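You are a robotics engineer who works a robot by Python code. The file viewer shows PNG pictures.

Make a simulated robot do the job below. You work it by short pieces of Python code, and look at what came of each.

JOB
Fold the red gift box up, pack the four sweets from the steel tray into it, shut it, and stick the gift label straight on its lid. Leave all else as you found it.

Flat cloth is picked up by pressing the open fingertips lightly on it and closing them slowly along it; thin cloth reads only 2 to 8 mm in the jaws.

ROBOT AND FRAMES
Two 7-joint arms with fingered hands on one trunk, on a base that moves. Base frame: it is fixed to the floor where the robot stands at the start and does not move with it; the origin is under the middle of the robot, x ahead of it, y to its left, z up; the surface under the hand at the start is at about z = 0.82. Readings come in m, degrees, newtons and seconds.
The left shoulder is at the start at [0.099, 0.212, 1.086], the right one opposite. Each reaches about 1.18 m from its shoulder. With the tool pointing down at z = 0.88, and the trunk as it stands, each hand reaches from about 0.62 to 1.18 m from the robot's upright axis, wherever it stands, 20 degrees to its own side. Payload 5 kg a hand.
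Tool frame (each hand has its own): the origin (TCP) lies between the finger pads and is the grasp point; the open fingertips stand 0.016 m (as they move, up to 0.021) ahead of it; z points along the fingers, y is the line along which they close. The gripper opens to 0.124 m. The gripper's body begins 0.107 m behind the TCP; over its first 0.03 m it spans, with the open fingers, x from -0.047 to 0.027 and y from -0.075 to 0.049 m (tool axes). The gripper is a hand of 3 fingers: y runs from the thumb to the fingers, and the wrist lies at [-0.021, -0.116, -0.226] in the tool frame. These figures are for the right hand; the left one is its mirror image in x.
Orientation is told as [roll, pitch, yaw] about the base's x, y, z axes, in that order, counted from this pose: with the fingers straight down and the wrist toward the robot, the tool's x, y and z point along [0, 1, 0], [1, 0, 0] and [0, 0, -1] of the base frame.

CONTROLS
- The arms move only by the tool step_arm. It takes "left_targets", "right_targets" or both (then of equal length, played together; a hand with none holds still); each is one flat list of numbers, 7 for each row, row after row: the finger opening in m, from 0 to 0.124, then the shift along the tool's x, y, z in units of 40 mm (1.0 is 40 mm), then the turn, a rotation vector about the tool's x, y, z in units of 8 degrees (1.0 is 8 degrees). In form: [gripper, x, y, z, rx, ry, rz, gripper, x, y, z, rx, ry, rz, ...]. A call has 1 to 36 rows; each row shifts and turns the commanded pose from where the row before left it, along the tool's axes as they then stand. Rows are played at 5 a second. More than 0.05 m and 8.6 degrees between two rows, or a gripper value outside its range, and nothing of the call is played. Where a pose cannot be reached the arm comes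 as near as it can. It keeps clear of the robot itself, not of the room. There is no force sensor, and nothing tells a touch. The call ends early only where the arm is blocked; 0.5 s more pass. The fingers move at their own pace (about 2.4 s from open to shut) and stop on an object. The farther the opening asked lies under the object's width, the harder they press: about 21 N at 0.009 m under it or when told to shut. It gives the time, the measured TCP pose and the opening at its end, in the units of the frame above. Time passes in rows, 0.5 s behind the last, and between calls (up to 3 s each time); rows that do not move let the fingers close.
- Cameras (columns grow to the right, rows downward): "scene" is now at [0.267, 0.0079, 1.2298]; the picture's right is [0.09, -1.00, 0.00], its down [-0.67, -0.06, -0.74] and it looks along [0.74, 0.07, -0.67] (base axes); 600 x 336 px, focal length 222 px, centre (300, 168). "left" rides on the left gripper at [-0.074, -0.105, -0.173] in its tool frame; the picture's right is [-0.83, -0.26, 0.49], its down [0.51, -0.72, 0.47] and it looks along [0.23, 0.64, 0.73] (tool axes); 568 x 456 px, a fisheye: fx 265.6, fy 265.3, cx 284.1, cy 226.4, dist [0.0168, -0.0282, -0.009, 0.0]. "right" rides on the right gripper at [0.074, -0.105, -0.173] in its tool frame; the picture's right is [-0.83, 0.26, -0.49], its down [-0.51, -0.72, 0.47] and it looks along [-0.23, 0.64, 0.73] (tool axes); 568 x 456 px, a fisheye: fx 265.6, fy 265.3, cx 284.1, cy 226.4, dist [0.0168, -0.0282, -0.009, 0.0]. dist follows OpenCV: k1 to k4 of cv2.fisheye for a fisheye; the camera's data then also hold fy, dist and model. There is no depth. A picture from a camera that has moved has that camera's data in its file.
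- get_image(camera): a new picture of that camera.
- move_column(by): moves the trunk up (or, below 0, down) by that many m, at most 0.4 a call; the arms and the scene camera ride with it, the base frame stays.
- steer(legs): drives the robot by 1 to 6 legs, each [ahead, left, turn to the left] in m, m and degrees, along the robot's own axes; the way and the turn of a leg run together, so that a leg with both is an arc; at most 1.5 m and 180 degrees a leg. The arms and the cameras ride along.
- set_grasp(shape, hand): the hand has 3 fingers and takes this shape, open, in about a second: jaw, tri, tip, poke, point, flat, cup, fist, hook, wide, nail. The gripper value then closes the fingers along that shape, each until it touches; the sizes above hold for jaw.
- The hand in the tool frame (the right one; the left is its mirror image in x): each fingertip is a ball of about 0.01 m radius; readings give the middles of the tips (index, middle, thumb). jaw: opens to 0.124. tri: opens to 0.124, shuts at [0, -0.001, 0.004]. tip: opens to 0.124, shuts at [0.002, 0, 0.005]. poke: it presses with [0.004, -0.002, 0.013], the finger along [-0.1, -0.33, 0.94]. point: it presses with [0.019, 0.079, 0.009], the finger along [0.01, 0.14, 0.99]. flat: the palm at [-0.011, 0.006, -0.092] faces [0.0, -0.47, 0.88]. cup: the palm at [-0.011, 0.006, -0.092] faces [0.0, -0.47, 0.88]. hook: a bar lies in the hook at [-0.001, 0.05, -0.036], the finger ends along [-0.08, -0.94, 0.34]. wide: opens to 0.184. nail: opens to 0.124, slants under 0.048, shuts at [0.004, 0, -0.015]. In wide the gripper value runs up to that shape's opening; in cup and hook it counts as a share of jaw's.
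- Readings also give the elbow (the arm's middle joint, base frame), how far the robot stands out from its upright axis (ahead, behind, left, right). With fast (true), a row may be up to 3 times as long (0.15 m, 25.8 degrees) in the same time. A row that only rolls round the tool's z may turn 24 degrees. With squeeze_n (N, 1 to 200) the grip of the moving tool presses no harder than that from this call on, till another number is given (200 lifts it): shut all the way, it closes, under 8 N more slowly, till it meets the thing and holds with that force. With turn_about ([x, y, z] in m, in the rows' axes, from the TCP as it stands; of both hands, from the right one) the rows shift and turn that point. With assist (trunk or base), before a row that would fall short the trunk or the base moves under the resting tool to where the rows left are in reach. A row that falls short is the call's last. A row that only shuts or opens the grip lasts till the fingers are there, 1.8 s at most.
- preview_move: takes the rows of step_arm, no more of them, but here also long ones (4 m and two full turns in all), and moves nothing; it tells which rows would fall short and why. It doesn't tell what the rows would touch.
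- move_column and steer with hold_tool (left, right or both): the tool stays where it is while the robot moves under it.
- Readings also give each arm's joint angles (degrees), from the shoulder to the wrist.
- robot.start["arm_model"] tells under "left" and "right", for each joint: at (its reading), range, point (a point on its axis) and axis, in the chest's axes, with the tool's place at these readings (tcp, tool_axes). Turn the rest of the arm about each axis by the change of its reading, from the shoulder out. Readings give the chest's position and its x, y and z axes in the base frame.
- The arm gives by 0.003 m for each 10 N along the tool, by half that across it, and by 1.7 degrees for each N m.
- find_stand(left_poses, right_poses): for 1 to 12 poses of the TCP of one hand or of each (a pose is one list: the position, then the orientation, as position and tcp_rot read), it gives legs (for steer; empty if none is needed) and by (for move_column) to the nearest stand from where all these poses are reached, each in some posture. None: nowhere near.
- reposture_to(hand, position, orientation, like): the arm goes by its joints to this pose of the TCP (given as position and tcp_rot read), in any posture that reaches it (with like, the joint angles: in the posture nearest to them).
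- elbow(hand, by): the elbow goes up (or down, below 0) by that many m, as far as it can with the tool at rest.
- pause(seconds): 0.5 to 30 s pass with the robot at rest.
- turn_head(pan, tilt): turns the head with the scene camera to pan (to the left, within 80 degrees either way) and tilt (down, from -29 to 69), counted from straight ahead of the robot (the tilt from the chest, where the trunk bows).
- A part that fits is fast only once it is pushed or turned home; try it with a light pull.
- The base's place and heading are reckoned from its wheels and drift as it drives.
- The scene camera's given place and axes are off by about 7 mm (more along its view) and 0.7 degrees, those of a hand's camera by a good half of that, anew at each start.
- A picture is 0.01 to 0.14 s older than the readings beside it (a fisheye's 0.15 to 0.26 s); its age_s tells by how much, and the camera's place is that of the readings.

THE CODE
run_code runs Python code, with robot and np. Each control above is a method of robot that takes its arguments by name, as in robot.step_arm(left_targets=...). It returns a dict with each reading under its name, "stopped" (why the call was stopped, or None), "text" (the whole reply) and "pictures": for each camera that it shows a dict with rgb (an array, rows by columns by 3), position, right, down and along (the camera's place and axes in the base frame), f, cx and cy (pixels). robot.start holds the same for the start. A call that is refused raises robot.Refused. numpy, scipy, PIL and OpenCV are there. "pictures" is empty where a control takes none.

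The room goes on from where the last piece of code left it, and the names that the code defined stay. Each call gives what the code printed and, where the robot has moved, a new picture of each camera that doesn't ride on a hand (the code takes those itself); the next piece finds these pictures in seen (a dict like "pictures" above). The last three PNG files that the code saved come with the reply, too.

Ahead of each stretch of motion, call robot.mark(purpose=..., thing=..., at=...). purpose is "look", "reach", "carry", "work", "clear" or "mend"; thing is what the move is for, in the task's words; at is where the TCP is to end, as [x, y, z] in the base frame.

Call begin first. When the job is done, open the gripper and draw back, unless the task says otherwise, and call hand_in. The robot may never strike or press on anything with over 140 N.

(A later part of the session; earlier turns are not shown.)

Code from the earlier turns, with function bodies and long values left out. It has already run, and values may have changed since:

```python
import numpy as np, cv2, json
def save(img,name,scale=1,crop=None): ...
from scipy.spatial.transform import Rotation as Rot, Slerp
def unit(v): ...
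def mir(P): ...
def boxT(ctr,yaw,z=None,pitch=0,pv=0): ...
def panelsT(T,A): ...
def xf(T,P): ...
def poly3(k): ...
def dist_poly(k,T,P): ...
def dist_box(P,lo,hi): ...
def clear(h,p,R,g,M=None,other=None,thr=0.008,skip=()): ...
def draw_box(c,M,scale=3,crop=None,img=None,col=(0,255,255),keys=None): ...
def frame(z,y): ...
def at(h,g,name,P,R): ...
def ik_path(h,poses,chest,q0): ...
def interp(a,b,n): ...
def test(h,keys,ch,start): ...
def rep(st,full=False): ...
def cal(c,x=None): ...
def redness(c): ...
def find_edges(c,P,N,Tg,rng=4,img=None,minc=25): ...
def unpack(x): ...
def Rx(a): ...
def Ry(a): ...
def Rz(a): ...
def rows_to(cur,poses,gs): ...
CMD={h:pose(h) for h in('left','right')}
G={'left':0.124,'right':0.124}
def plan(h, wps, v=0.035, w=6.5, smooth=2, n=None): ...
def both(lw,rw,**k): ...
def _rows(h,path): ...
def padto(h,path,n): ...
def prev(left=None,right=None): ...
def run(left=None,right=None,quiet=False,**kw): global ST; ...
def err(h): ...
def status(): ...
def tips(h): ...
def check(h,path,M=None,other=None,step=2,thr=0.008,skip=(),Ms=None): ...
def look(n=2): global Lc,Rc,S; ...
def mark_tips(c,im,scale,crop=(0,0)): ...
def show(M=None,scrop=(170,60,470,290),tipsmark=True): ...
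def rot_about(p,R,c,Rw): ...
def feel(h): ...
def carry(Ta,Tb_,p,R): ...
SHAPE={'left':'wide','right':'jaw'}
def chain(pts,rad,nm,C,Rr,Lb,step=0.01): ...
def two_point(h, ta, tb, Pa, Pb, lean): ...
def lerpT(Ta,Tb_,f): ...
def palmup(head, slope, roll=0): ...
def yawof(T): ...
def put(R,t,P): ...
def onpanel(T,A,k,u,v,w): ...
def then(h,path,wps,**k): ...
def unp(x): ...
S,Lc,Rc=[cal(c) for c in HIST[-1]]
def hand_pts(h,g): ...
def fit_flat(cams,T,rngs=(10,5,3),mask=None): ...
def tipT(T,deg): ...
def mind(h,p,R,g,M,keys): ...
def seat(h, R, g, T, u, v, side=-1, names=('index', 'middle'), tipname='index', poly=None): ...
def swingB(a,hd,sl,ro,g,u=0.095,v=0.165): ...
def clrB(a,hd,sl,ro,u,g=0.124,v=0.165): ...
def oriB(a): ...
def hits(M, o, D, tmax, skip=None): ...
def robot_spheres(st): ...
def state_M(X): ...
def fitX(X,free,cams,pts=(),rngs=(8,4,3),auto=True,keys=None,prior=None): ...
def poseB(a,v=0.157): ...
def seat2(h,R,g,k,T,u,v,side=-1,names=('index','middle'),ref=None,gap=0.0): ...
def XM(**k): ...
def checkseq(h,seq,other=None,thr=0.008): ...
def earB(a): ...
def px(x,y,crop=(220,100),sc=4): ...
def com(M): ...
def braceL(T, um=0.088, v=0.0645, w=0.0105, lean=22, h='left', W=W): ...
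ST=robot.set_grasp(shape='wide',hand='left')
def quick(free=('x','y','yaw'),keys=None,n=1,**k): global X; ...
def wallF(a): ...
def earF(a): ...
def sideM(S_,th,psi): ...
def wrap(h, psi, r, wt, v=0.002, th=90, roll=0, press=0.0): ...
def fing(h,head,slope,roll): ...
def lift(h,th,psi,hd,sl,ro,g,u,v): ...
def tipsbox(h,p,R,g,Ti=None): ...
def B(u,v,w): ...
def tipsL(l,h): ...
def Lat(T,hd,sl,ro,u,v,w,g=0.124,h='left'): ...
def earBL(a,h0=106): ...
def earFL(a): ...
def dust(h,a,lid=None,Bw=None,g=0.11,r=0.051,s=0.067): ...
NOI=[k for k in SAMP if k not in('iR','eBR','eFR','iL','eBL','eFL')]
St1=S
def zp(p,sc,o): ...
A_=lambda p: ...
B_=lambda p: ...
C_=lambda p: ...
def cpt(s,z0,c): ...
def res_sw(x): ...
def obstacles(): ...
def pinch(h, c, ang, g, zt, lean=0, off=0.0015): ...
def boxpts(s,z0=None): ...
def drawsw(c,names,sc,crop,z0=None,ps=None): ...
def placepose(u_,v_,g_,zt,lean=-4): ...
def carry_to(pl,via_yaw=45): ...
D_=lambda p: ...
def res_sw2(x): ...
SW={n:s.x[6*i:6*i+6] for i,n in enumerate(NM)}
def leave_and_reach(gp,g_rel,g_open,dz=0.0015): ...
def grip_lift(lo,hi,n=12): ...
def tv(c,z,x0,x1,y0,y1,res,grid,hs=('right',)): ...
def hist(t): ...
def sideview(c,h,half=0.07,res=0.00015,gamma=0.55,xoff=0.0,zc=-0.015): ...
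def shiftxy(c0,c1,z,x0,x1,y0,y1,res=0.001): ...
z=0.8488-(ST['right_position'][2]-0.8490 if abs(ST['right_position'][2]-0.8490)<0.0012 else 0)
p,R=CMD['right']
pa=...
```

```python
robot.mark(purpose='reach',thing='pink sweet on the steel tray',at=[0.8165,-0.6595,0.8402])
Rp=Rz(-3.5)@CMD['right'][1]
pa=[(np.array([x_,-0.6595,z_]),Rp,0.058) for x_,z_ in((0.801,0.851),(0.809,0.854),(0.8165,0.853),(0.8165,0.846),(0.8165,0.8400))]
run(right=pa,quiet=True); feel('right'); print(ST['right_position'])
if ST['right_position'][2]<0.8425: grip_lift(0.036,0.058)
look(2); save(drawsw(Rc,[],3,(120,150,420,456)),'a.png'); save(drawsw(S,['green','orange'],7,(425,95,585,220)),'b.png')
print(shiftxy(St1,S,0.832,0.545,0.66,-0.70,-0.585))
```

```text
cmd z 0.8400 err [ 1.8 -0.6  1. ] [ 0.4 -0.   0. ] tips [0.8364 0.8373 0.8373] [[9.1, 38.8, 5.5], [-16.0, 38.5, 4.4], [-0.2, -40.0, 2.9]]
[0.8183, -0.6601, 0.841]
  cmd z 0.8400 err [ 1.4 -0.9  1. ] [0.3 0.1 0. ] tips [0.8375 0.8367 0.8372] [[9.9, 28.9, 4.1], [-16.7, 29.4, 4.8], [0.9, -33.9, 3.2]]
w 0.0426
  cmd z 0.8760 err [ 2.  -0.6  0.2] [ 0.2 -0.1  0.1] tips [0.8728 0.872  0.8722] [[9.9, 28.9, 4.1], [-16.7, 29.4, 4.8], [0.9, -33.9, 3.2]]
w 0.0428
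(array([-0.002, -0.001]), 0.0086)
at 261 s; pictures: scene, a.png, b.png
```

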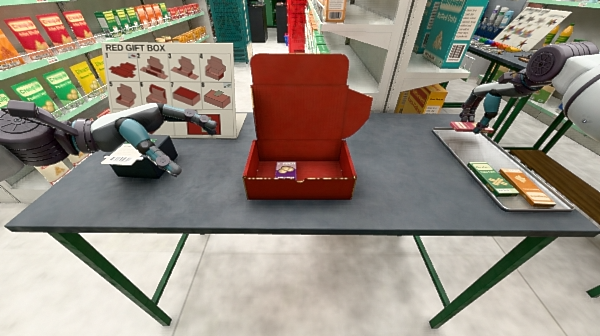

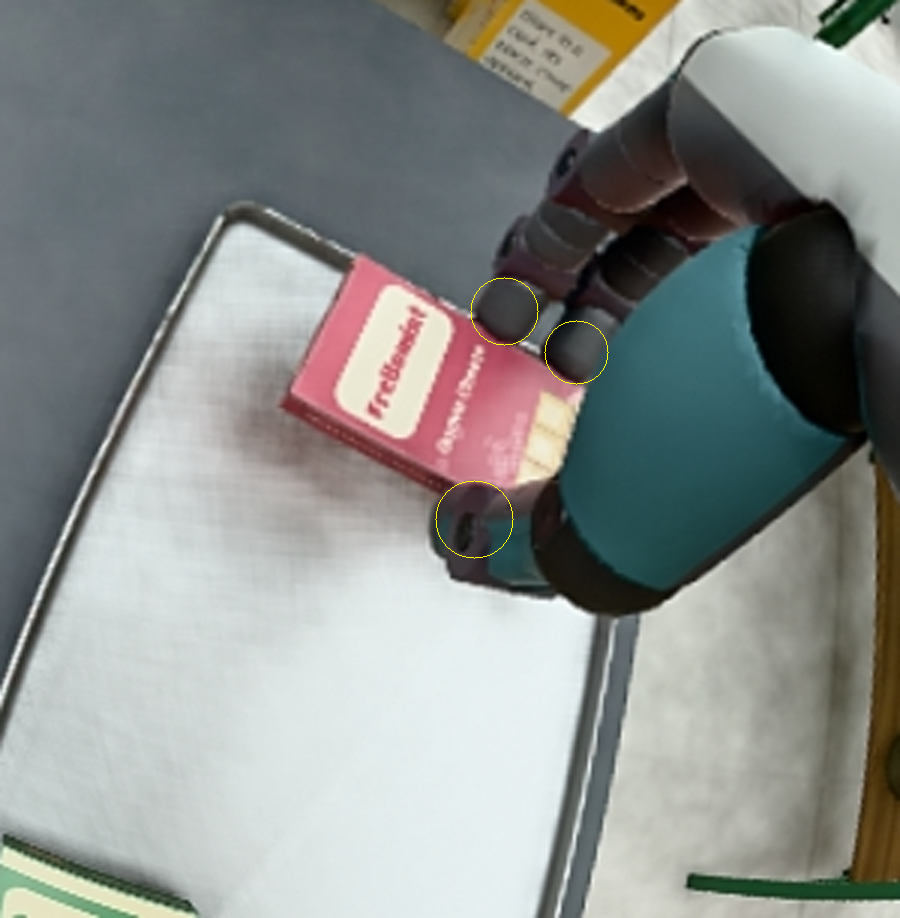

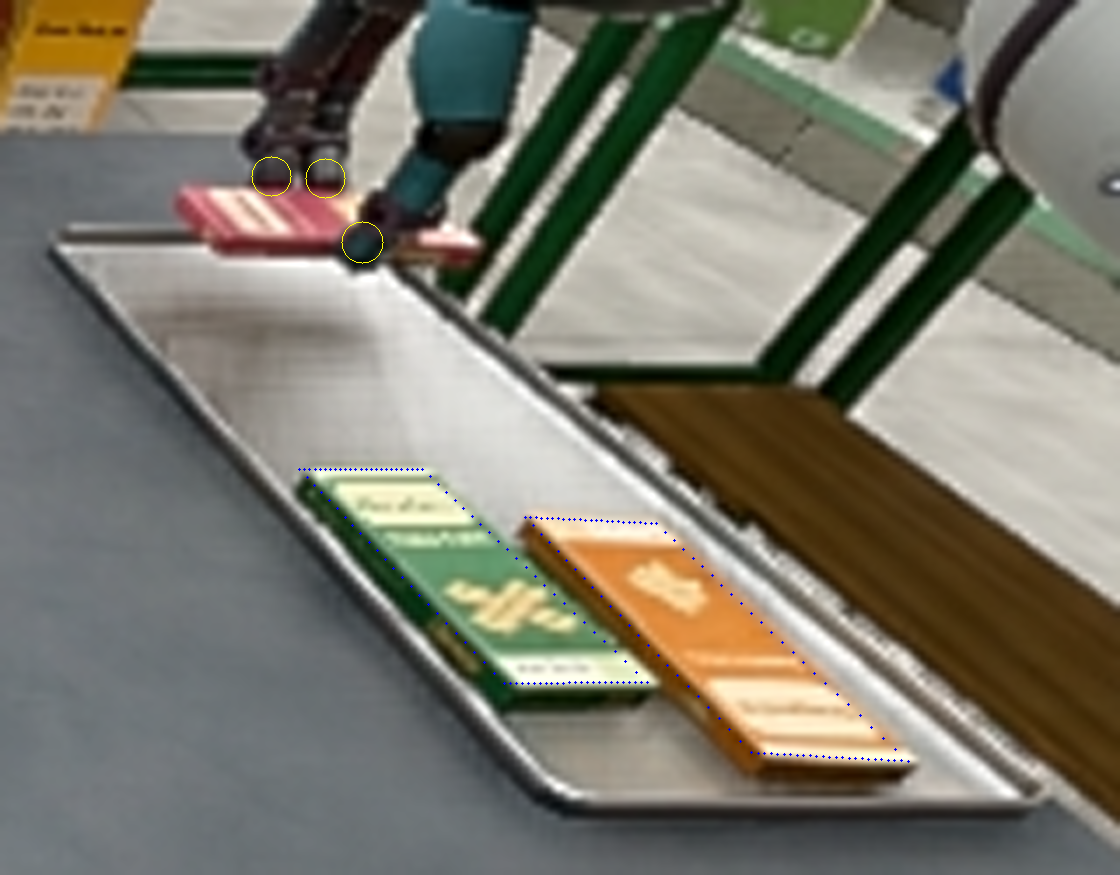

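```python
Tc=quick(('x','y','yaw'),n=2,keys=NOI); Ti=np.linalg.inv(Tc)
save(tv(S,0.8325,0.52,0.70,-0.23,0.06,0.0003,0.02,hs=()),'c.png')
pl=placepose(0.045,0.002,0.044,0.8408); print(pl[0])
pa=carry_to(pl)
check('right',[(p,R,0.044) for p,R,g in pa],XM(),step=1,thr=0.012,skip=('table','base'))
robot.mark(purpose='carry',thing='pink sweet',at=pl[0].tolist())
run(right=pa); feel('right')
look(2); save(Rc['rgb'],'a.png',2); save(S['rgb'],'b.png',5,(210,90,410,220))
```

```text
{'x': 0.5999, 'y': -0.0851, 'yaw': 0.8, 'F': 86.0, 'B': 87.7, 'lid': 0.7, 'eBR': 90.0, 'eFR': 90.0, 'oR': 90.1, 'rR': 180.0, 'eBL': 90.0, 'eFL': 90.0, 'oL': 90.0, 'rL': 180.0, 'dL': 106.1} med 0.24 {'base': 65, 'F': 92, 'B': 1, 'lid': 34, 'tuck': 74, 'oR': 52, 'sR': 40, 'dR': 50, 'oL': 31, 'sL': 20, 'dL': 28}
[ 0.60075273 -0.12977902  0.84512726]
right 25 rows; end q [105.  41. -64. 102.  96. -71. -37.] elbow [ 0.34 -0.58  0.96]
left t 266.6 p [0.5412, 0.1386, 0.9668] err mm [-0.2 -0.5 -0.6] deg [-0.4  0.1  0.2] w 0.1104 q [82, 76, -47, 113, 143, -36, -2] el [0.09, 0.59, 1.01]
right t 266.6 p [0.6031, -0.1287, 0.8449] err mm [ 2.3  1.1 -0.2] deg [-0.   0.1 -0. ] w 0.0403 q [107, 41, -66, 102, 97, -70, -38] el [0.34, -0.59, 0.98]
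  cmd z 0.8451 err [ 2.3  1.1 -0.2] [-0.   0.1 -0. ] tips [0.8399 0.8417 0.8402] [[7.5, 28.7, 5.1], [-15.3, 28.7, 4.9], [0.3, -33.9, 4.0]]
at 267 s; pictures: scene, c.png, a.png, b.png
```

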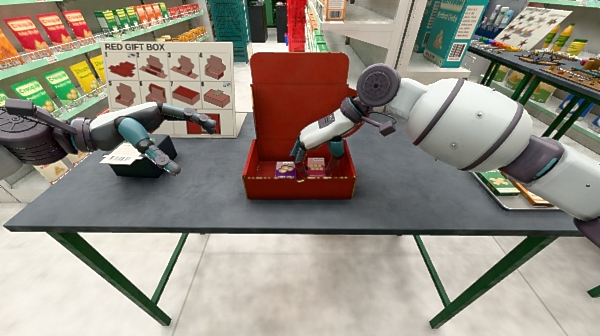

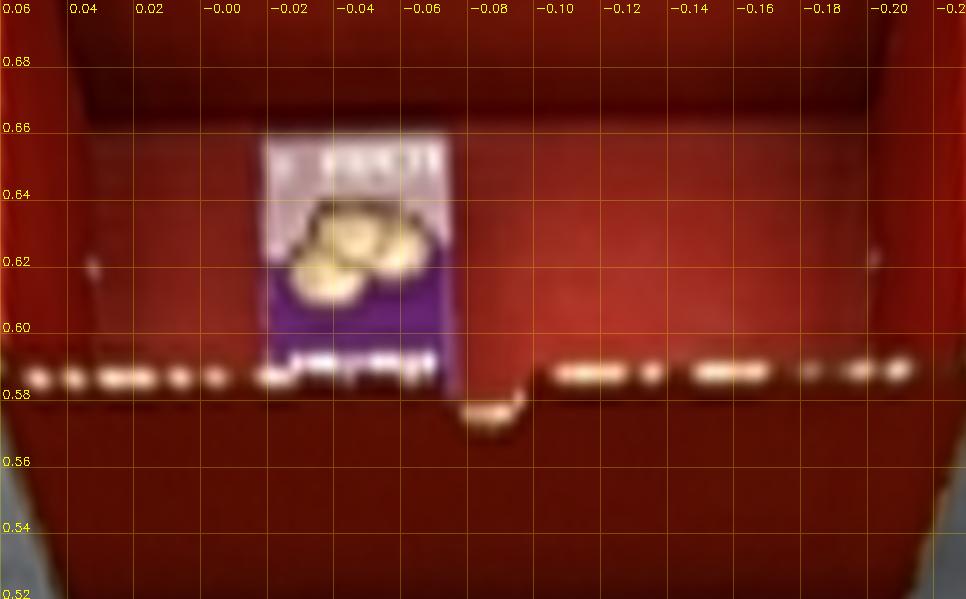

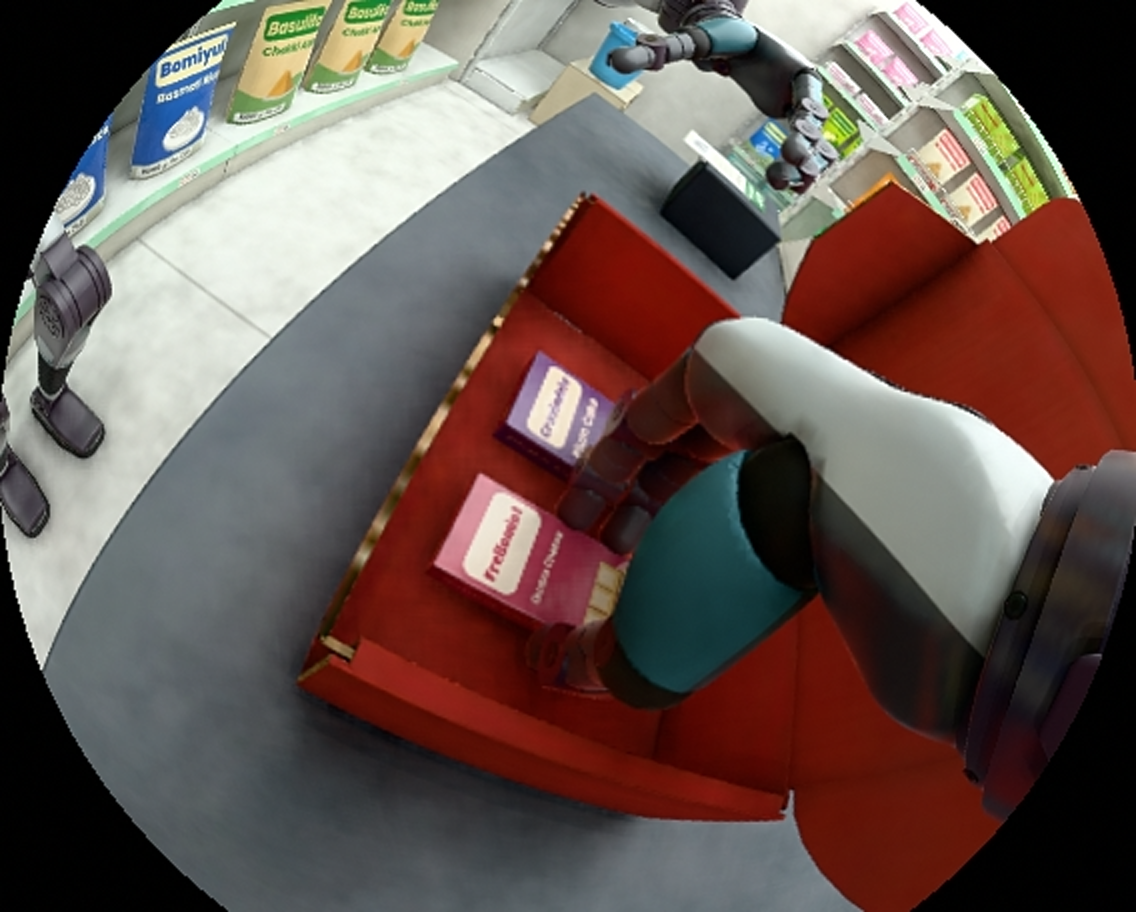

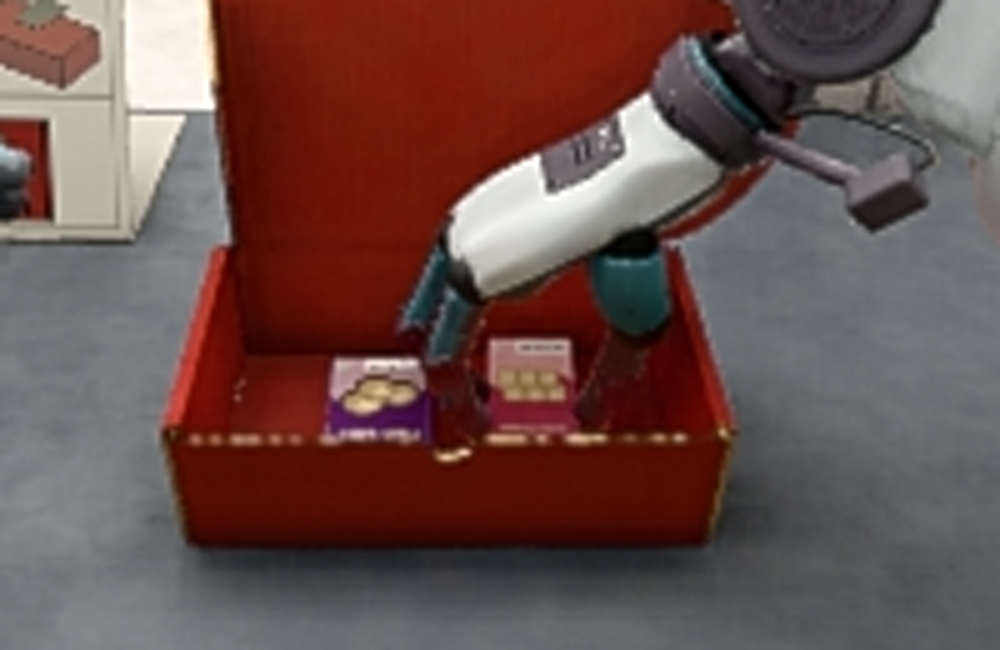

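```python
SW['green'][:2]+=(-0.002,-0.001); SW['orange'][:2]+=(-0.002,-0.001)
sg=SW['green']; gG=pinch('right',sg[:2],sg[2],0.122,0.8355); print(gG[0])
p0,R0=CMD['right']; q=xf(Ti,p0); p1=p0-[0,0,0.0015]
rel=[(p1,R0,0.0),(p1,R0,0.058)]
Rm=lambda s:Slerp([0,1],Rot.from_matrix([R0,gG[1]]))(s).as_matrix()
pa=then('right',rel,[(p1+[0,0,0.02],R0,0.058),(B(q[0]-0.004,q[1],0.075),R0,0.058),(B(q[0]+0.02,0.0,0.12),R0,0.062),(B(0.19,-0.004,0.125),Rm(0.15),0.08),(B(0.34,0.0,0.115),Rm(0.55),0.1),(gG[0]+[-0.005,0.02,0.07],Rm(0.95),0.124),(gG[0]+[0,0,0.045],gG[1],0.124)],v=0.04,w=7.5,smooth=3)
check('right',pa,XM(),step=1,thr=0.008,skip=('base','table'))
robot.mark(purpose='clear',thing='pink sweet',at=B(0.06,0,0.12).tolist())
run(right=rel,quiet=True)
robot.mark(purpose='reach',thing='green sweet on the steel tray',at=gG[0].tolist())
run(right=pa)
ST=robot.set_grasp(shape='wide',hand='right'); G['right']=0.184; SHAPE['right']='wide'; status()
look(3); save(tv(Rc,0.8335,0.48,0.70,-0.75,-0.55,0.00025,0.01),'a.png'); save(Rc['rgb'],'r.png',2); save(S['rgb'],'b.png',4,(230,100,590,220))
```

```text
[ 0.60008924 -0.60498244  0.8386344 ]
right 19 rows; end q [ 99.  83. -57. 107.  73. -61.  25.] elbow [ 0.06 -0.77  1.06]
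left t 272.4 p [0.5413, 0.1385, 0.9667] err mm [-0.1 -0.6 -0.7] deg [-0.3  0.   0.2] w 0.1104 q [82, 77, -47, 113, 143, -36, -1] el [0.09, 0.59, 1.01]
right t 272.4 p [0.602, -0.6053, 0.8837] err mm [ 1.9 -0.3  0.1] deg [ 0.3  0.3 -0.1] w 0.1156 q [102, 83, -61, 106, 74, -61, 25] el [0.06, -0.77, 1.06]
left t 273.3 p [0.5412, 0.1386, 0.9668] err mm [-0.2 -0.5 -0.6] deg [-0.4  0.   0.2] w 0.1104 q [82, 77, -47, 113, 143, -36, -1] el [0.09, 0.59, 1.01]
right t 273.3 p [0.6019, -0.6048, 0.8841] err mm [1.8 0.2 0.5] deg [0.3 0.1 0.1] w 0.1826 q [102, 83, -61, 106, 74, -61, 25] el [0.06, -0.77, 1.06]
at 273 s; pictures: scene, a.png, r.png, b.png
```

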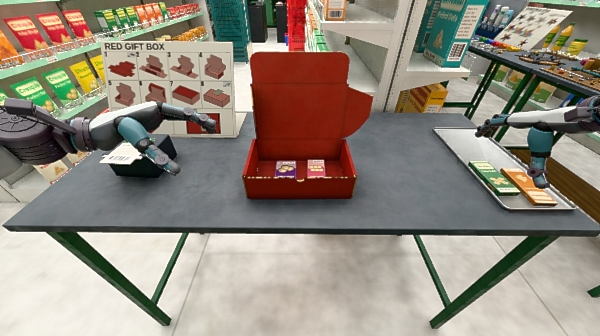

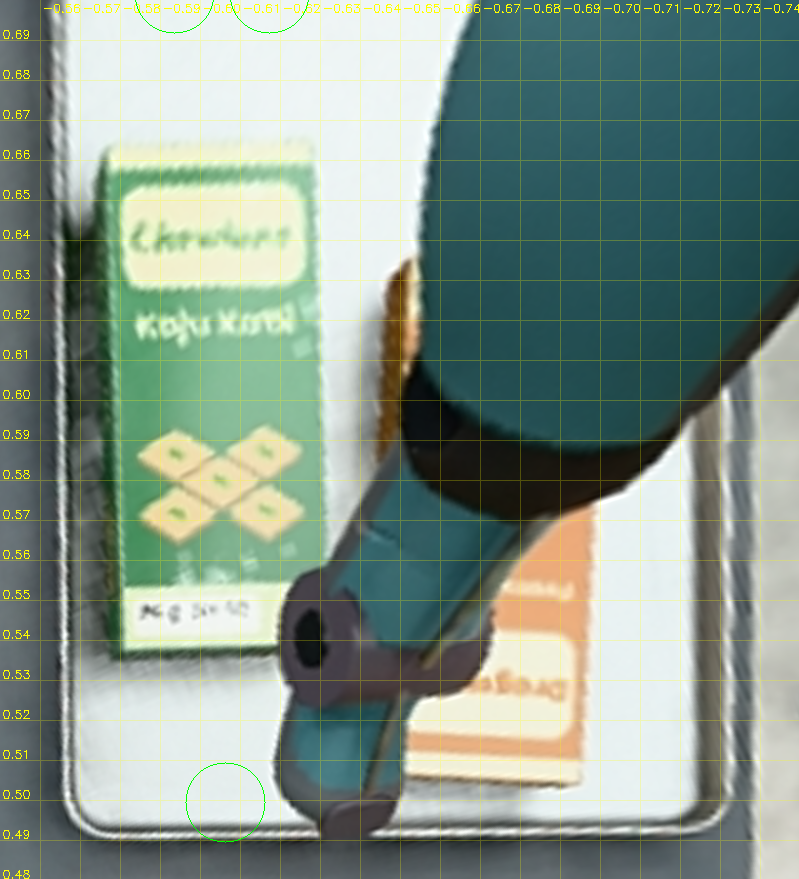

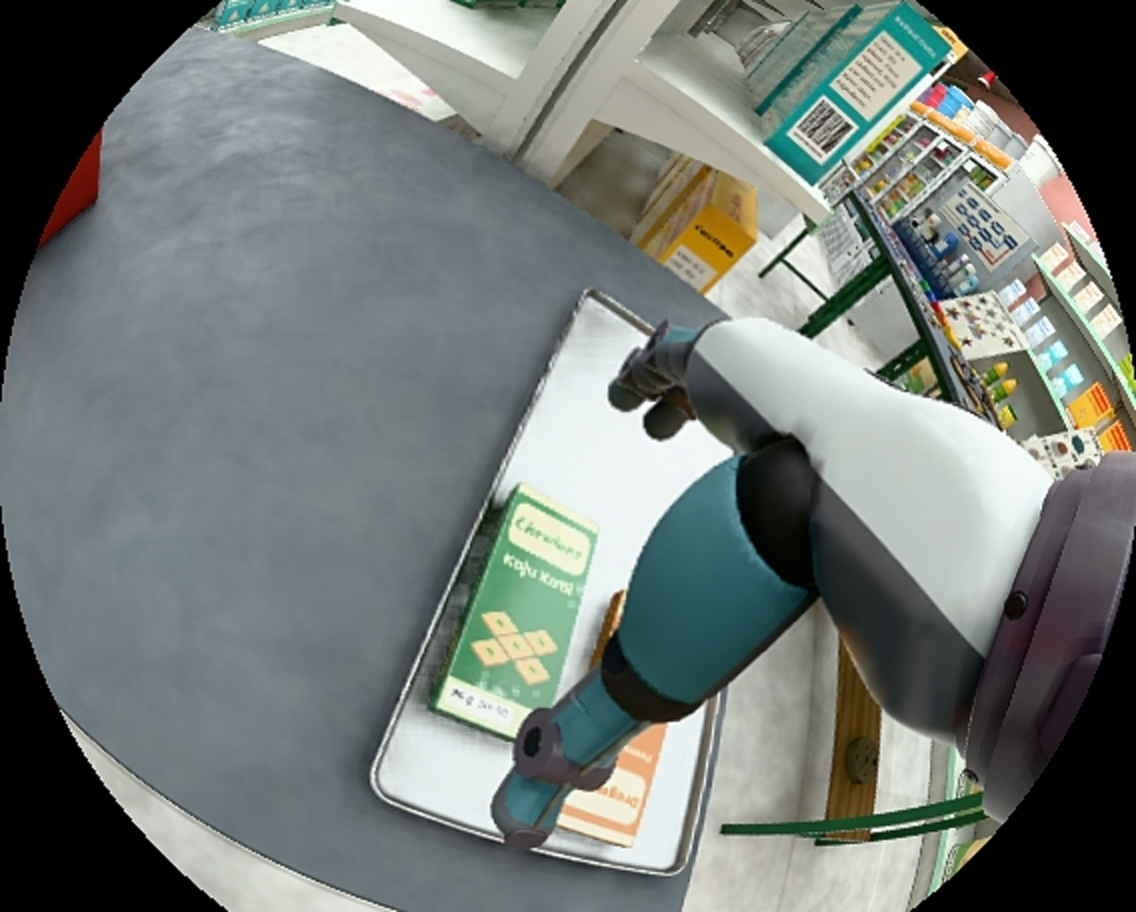

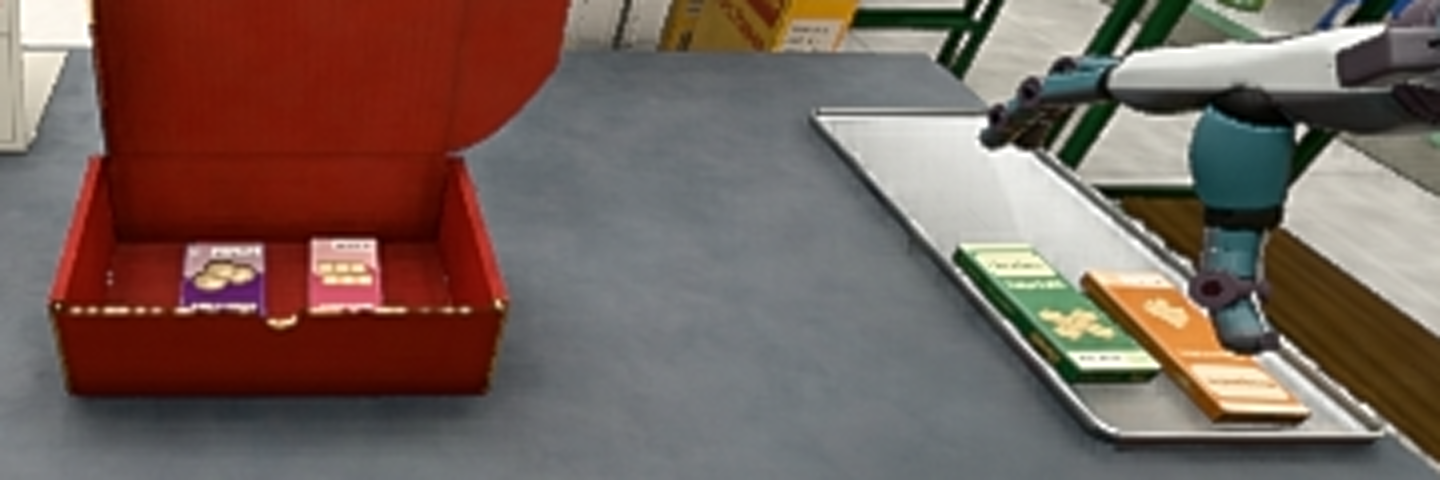

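```python
gG=pinch('right',(0.5998,-0.6048),1.6,0.122,0.8352); p,R=gP=gG; print(p)
pa=[(p+[0,0,d],R,g_) for d,g_ in((0.040,0.172),(0.033,0.16),(0.025,0.15),(0.017,0.141),(0.010,0.141),(0.004,0.141),(0,0.141))]
run(right=pa,quiet=True); feel('right')
e=err('right')[0][2]
if e<3:
    grip_lift(0.11,0.135)
look(2); save(drawsw(Rc,[],2,(0,0,568,456)),'a.png'); save(drawsw(S,['orange'],7,(425,95,585,220)),'b.png')
```

```text
[ 0.5998453  -0.60329815  0.8383344 ]
  cmd z 0.8383 err [0.3 0.7 0.9] [0.2 0.2 0. ] tips [0.8405 0.8402 0.8413] [[7.9, 76.5, -0.3], [-15.3, 79.0, -0.1], [-0.3, -78.7, -3.1]]
  cmd z 0.8383 err [0.6 1.8 1.3] [0.3 0.1 0. ] tips [0.836  0.835  0.8372] [[9.4, 69.1, 4.6], [-14.7, 70.8, 5.5], [-0.5, -72.4, 1.4]]
w 0.116
  cmd z 0.8743 err [-0.2  1.9  1.1] [0.3 0.1 0. ] tips [0.8708 0.8716 0.8725] [[7.6, 69.0, 5.6], [-16.0, 68.4, 4.7], [0.3, -72.2, 1.9]]
w 0.1187
at 278 s; pictures: scene, a.png, b.png
```

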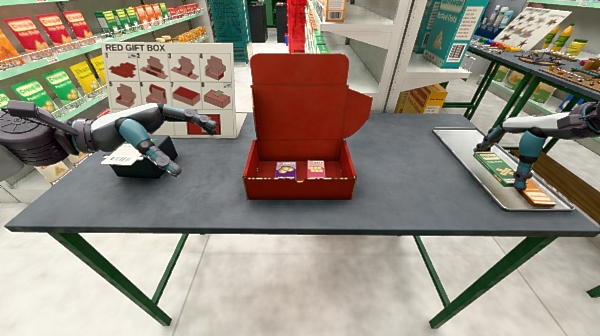

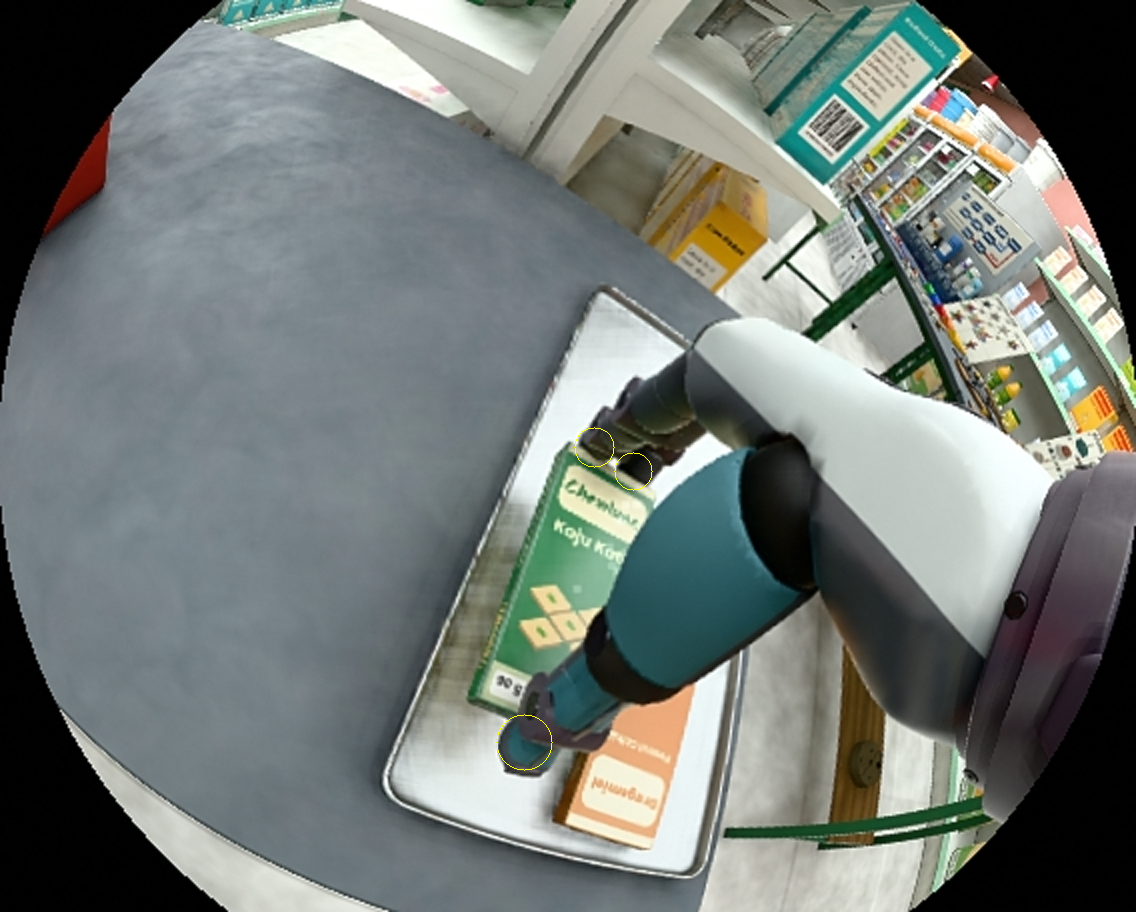

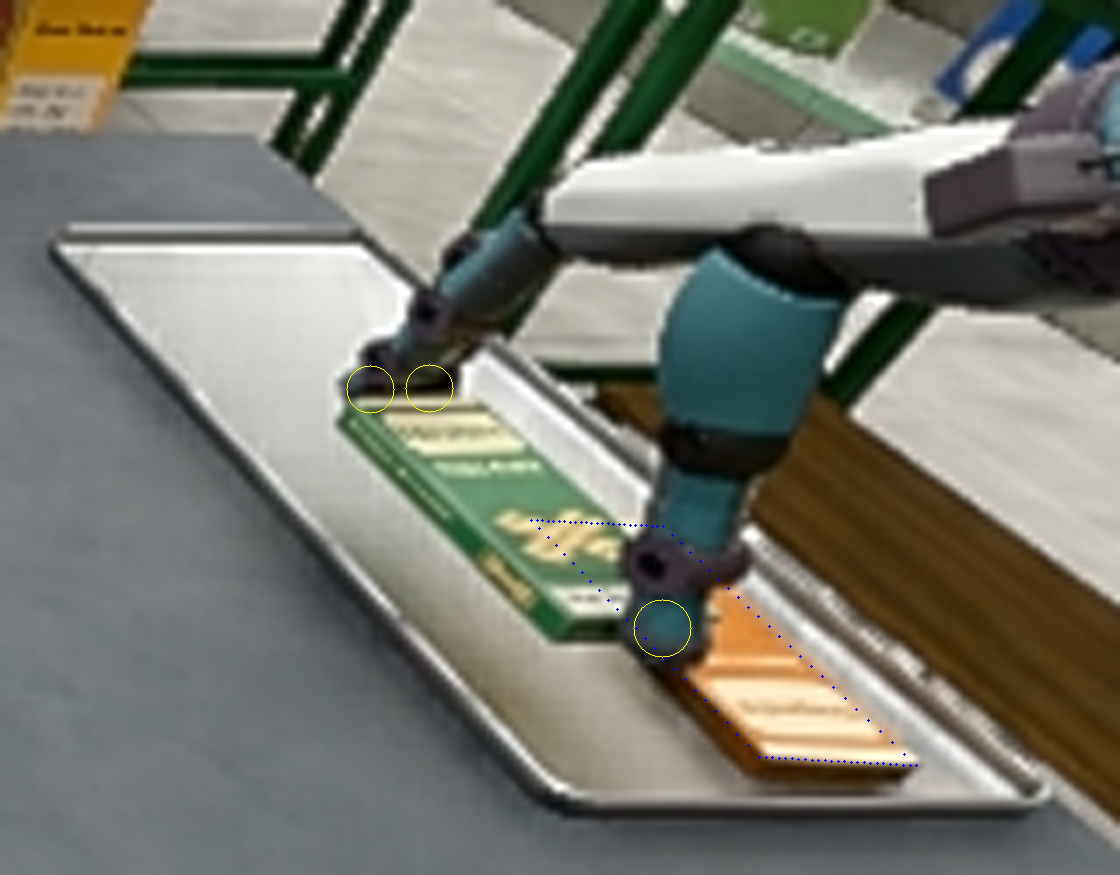

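```python
SHAPE['right']='jaw'
pl=placepose(0.002,0.002,0.12,0.8492); print(pl[0])
p,R=pl; p0,R0=CMD['right']; Rm=lambda s:Slerp([0,1],Rot.from_matrix([R0,R]))(s).as_matrix()
pa=plan('right',[(np.array([p0[0]-0.005,p0[1]+0.04,0.915]),Rm(0.1)),(B(0.35,0.0,0.128),Rm(0.55)),(B(0.22,-0.006,0.13),Rm(0.92)),(B(0.06,-0.002,0.128),R),(B(0.016,0.0,0.118),R),(B(0.01,0.002,0.075),R),(p+[0,0,0.012],R)],v=0.036,w=7.5,smooth=3)
pa+=then('right',pa,[pl],v=0.007)
check('right',[(p_,R_,0.12) for p_,R_,g in pa],XM(),step=1,thr=0.012,skip=('table','base'))
robot.mark(purpose='carry',thing='green sweet',at=pl[0].tolist())
run(right=pa); feel('right')
look(2); save(Rc['rgb'],'a.png',2); save(S['rgb'],'b.png',5,(210,90,410,220))
```

```text
[ 0.60021696 -0.08697183  0.85228767]
right 25 rows; end q [107.  37. -65. 101.  94. -71. -33.] elbow [ 0.36 -0.56  0.97]
left t 283.3 p [0.5413, 0.1386, 0.9666] err mm [-0.1 -0.5 -0.8] deg [-0.4  0.   0.2] w 0.1104 q [82, 76, -47, 113, 144, -36, -2] el [0.09, 0.58, 1.01]
right t 283.3 p [0.6007, -0.0861, 0.8529] err mm [0.5 0.9 0.6] deg [ 0.3  0.4 -0.4] w 0.1202 q [108, 37, -67, 101, 95, -70, -33] el [0.36, -0.56, 0.98]
  cmd z 0.8523 err [0.5 0.9 0.6] [ 0.3  0.4 -0.4] tips [0.8502 0.8506 0.85  ] [[8.2, 69.2, 3.6], [-16.0, 68.4, 4.7], [-1.2, -72.3, 1.5]]
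at 283 s; pictures: scene, a.png, b.png
```

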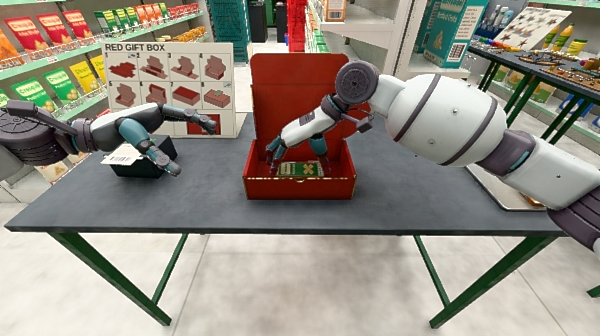

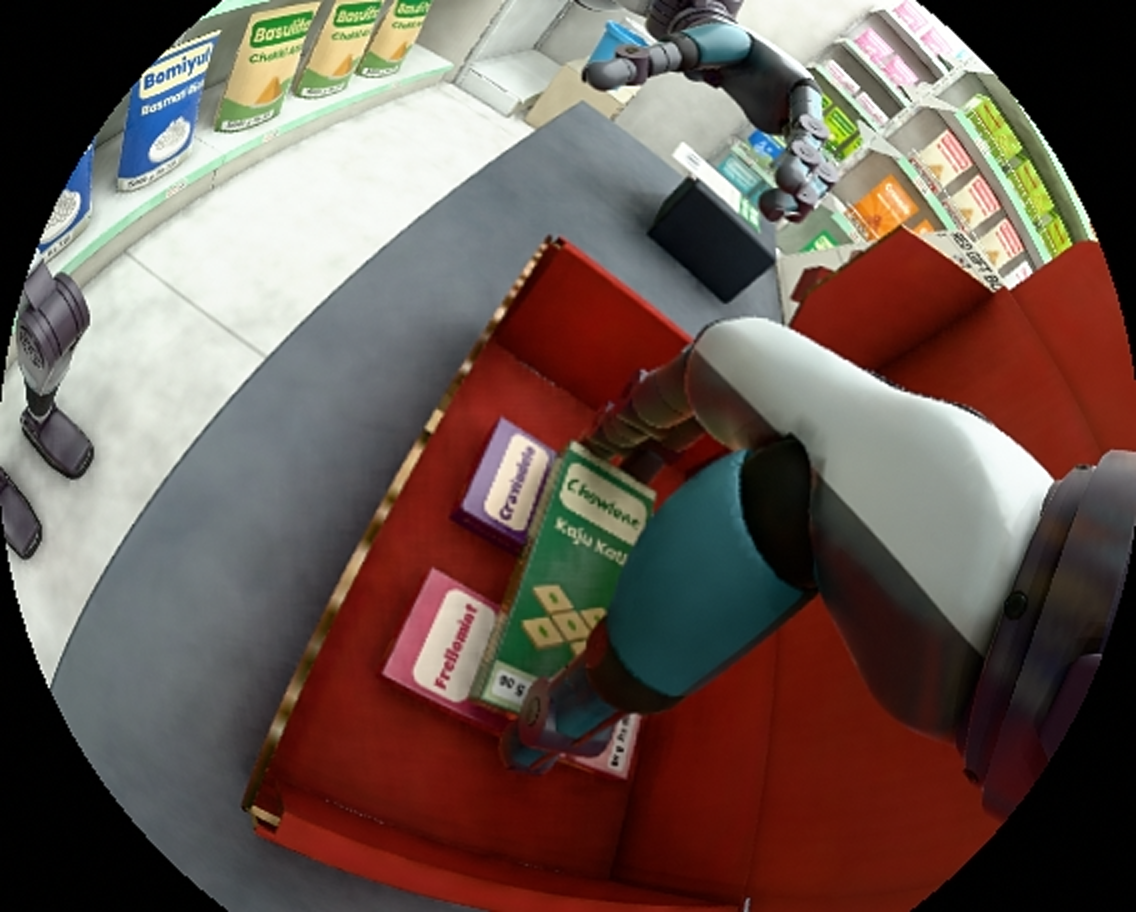

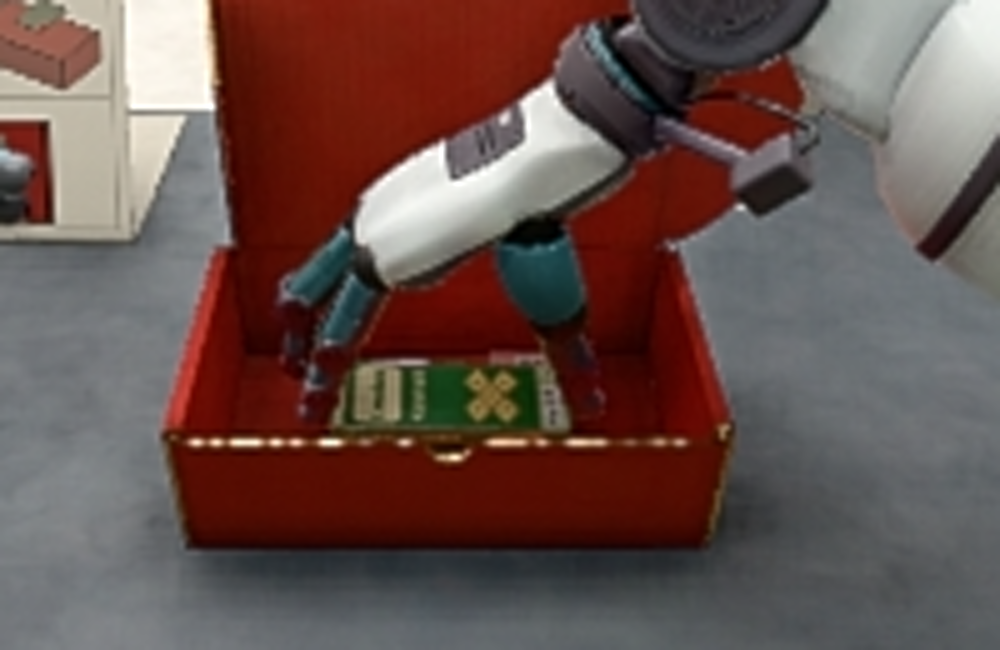

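```python
gO=pinch('right',(0.570,-0.673),90-4.0,0.05,0.8358); print(gO[0])
p0,R0=CMD['right']; p1=p0-[0,0,0.0022]; p,R=gO
rel=[(p1,R0,0.0),(p1,R0,0.134)]
Rm=lambda s:Slerp([0,1],Rot.from_matrix([R0,R]))(s).as_matrix()
pa=then('right',rel,[(p1+[0,0,0.018],R0,0.134),(B(0.012,0.0,0.075),R0,0.118),(B(0.025,-0.002,0.12),R0,0.1),(B(0.2,-0.012,0.122),Rm(0.3),0.08),(p+[0.0,0.10,0.085],Rm(0.9),0.067),(p+[0,0.01,0.04],R,0.067),(p+[0,0,0.012],R,0.067)],v=0.04,w=7.5,smooth=3)
pa+=then('right',pa,[gO],v=0.006)
SHAPE['right']='wide'; check('right',pa[:3],XM(),step=1,thr=0.008,skip=('base','table')); SHAPE['right']='jaw'
check('right',pa[3:],XM(),step=1,thr=0.008,skip=('base','table','tray')); prev(right=rel+pa)
robot.mark(purpose='clear',thing='green sweet',at=B(0.025,0,0.12).tolist())
run(right=rel,quiet=True)
robot.mark(purpose='reach',thing='orange sweet on the steel tray',at=gO[0].tolist())
run(right=pa); feel('right')
if err('right')[0][2]<2.6: grip_lift(0.04,0.06)
look(2); save(drawsw(Rc,[],2,(0,0,568,456)),'a.png'); save(S['rgb'],'b.png',4,(230,100,590,220))
```

```text
[ 0.56852605 -0.67257509  0.84023376]
right 3 rows; end q [111.  38. -65. 101.  97. -73. -32.] elbow [ 0.36 -0.56  1.  ]
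right 21 rows; end q [101.  72. -57.  72. 118. -93. -85.] elbow [ 0.14 -0.74  1.03]
['every row is in reach', 'right fingertips at the last pose, as now bent (base frame): [[0.566, -0.603, 0.838], [0.59, -0.605, 0.837], [0.565, -0.744, 0.837]]']
left t 290.1 p [0.5411, 0.1387, 0.9668] err mm [-0.3 -0.4 -0.6] deg [-0.4  0.   0.2] w 0.1104 q [82, 77, -47, 113, 143, -36, -1] el [0.09, 0.59, 1.01]
right t 290.1 p [0.5706, -0.6741, 0.8406] err mm [ 2.1 -1.5  0.4] deg [-0.1  0.  -0. ] w 0.067 q [101, 72, -58, 72, 118, -94, -85] el [0.15, -0.74, 1.03]
  cmd z 0.8402 err [ 2.1 -1.5  0.4] [-0.1  0.  -0. ] tips [0.8364 0.836  0.8361] [[8.2, 43.0, 5.0], [-14.9, 44.1, 5.4], [-0.5, -44.0, 3.7]]
  cmd z 0.8402 err [ 1.9 -1.8  0.4] [-0.3  0.2  0.1] tips [0.837  0.8361 0.8361] [[8.8, 28.3, 4.1], [-15.3, 29.4, 4.9], [-0.1, -36.3, 3.9]]
w 0.0435
  cmd z 0.8762 err [ 3.1  0.4 -0.4] [-0.1  0.   0.1] tips [0.8714 0.8708 0.8715] [[9.0, 28.0, 4.9], [-16.1, 29.4, 5.6], [-0.2, -36.6, 3.6]]
w 0.042
at 293 s; pictures: scene, a.png, b.png
```

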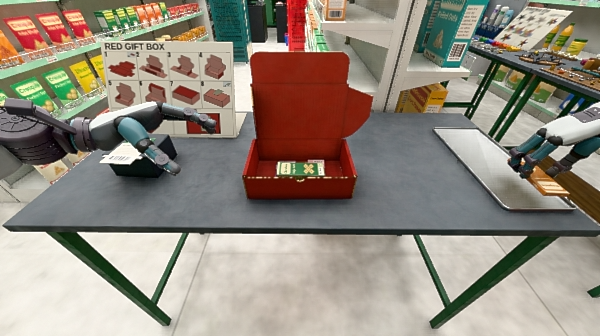

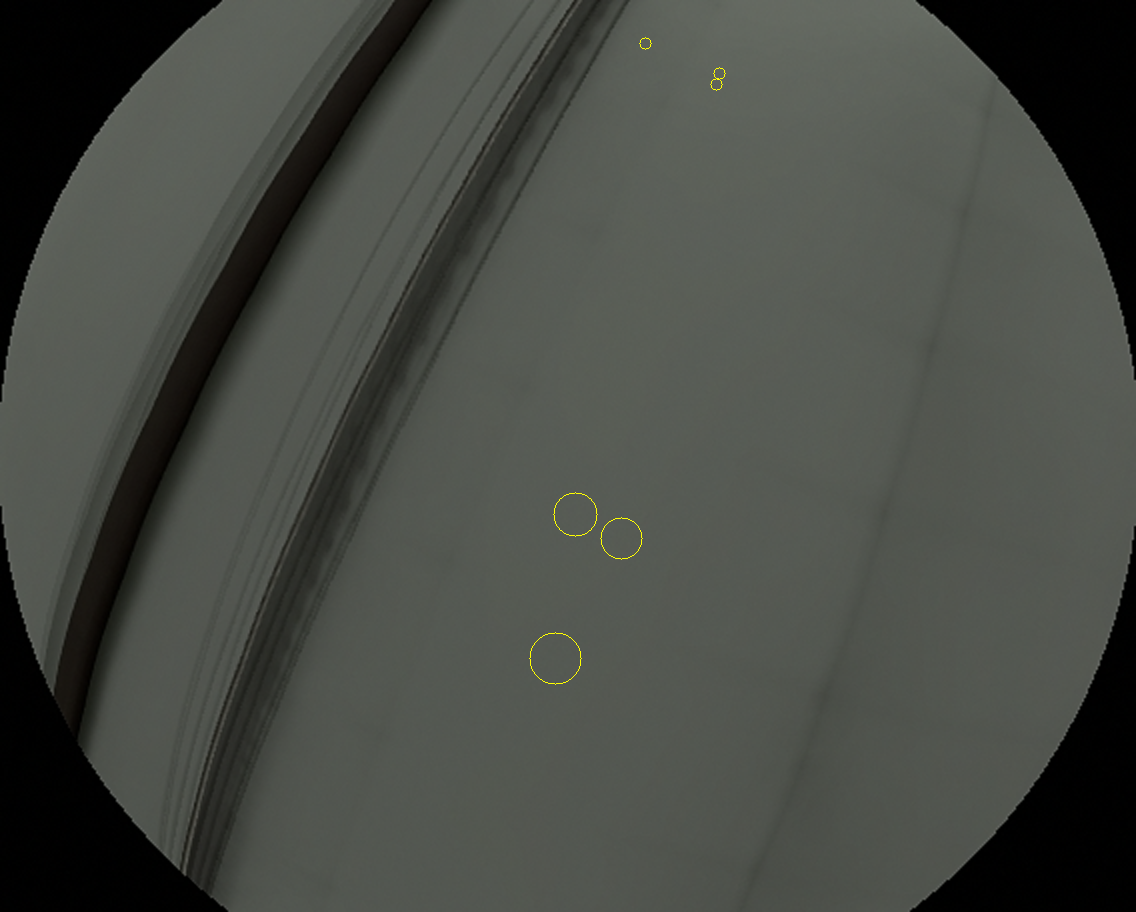

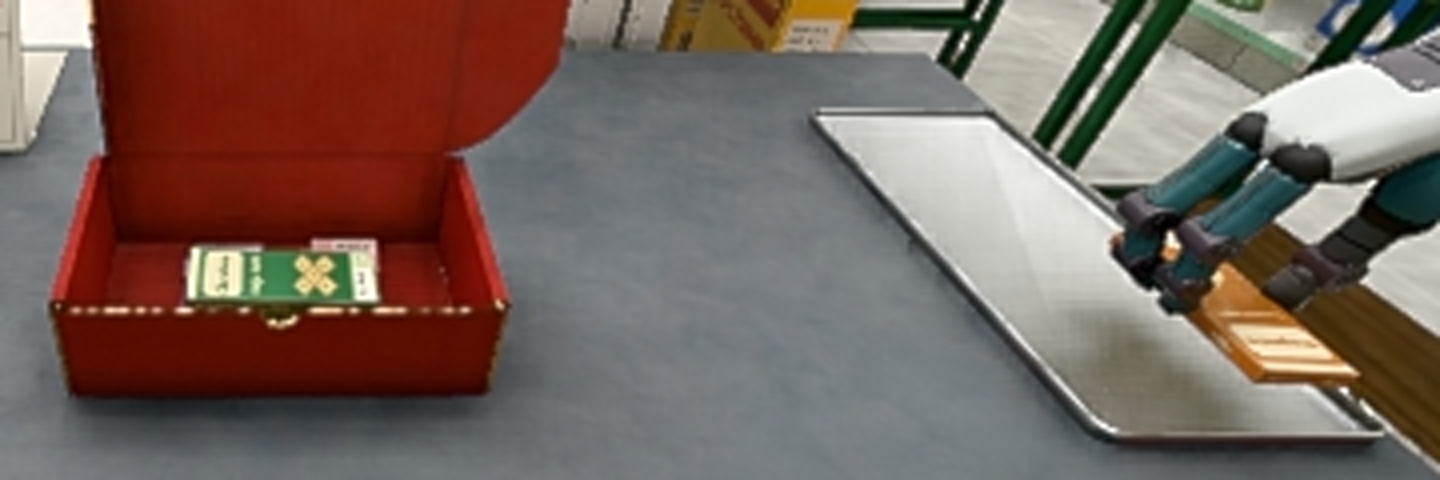

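```python
pl=placepose(0.002,0.002,0.044,0.8612); print(pl[0])
p,R=pl; p0,R0=CMD['right']; Rm=lambda s:Slerp([0,1],Rot.from_matrix([R0,R]))(s).as_matrix()
pa=plan('right',[(np.array([p0[0]+0.003,p0[1]+0.05,0.92]),Rm(0.2)),(B(0.35,-0.012,0.132),Rm(0.7)),(B(0.2,-0.008,0.132),R),(B(0.03,-0.002,0.128),R),(B(0.004,0.001,0.09),R),(p+[0,0,0.012],R)],v=0.036,w=7.5,smooth=3)
pa+=then('right',pa,[pl],v=0.007)
check('right',[(p_,R_,0.044) for p_,R_,g in pa],XM(),step=1,thr=0.012,skip=('table','base'))
robot.mark(purpose='carry',thing='orange sweet',at=pl[0].tolist())
run(right=pa); feel('right')
look(2); save(Rc['rgb'],'a.png',2); save(S['rgb'],'b.png',5,(210,90,410,220)); save(Lc['rgb'],'c.png',4,(220,180,420,380))
```

```text
[ 0.60012753 -0.08678357  0.86552726]
right 24 rows; end q [108.  37. -65. 101.  95. -71. -33.] elbow [ 0.36 -0.56  0.98]
left t 298.1 p [0.541, 0.1386, 0.967] err mm [-0.4 -0.5 -0.4] deg [-0.3  0.   0.2] w 0.1104 q [82, 77, -47, 113, 143, -36, -1] el [0.09, 0.59, 1.01]
right t 298.1 p [0.6013, -0.086, 0.8673] err mm [1.2 0.8 1.8] deg [ 0.2  0.4 -0.2] w 0.0414 q [110, 37, -67, 101, 96, -70, -33] el [0.36, -0.56, 0.98]
  cmd z 0.8655 err [1.2 0.8 1.8] [ 0.2  0.4 -0.2] tips [0.862  0.8634 0.8623] [[8.2, 28.7, 5.5], [-16.1, 29.4, 5.6], [-0.1, -36.2, 4.1]]
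at 298 s; pictures: scene, a.png, b.png, c.png
```

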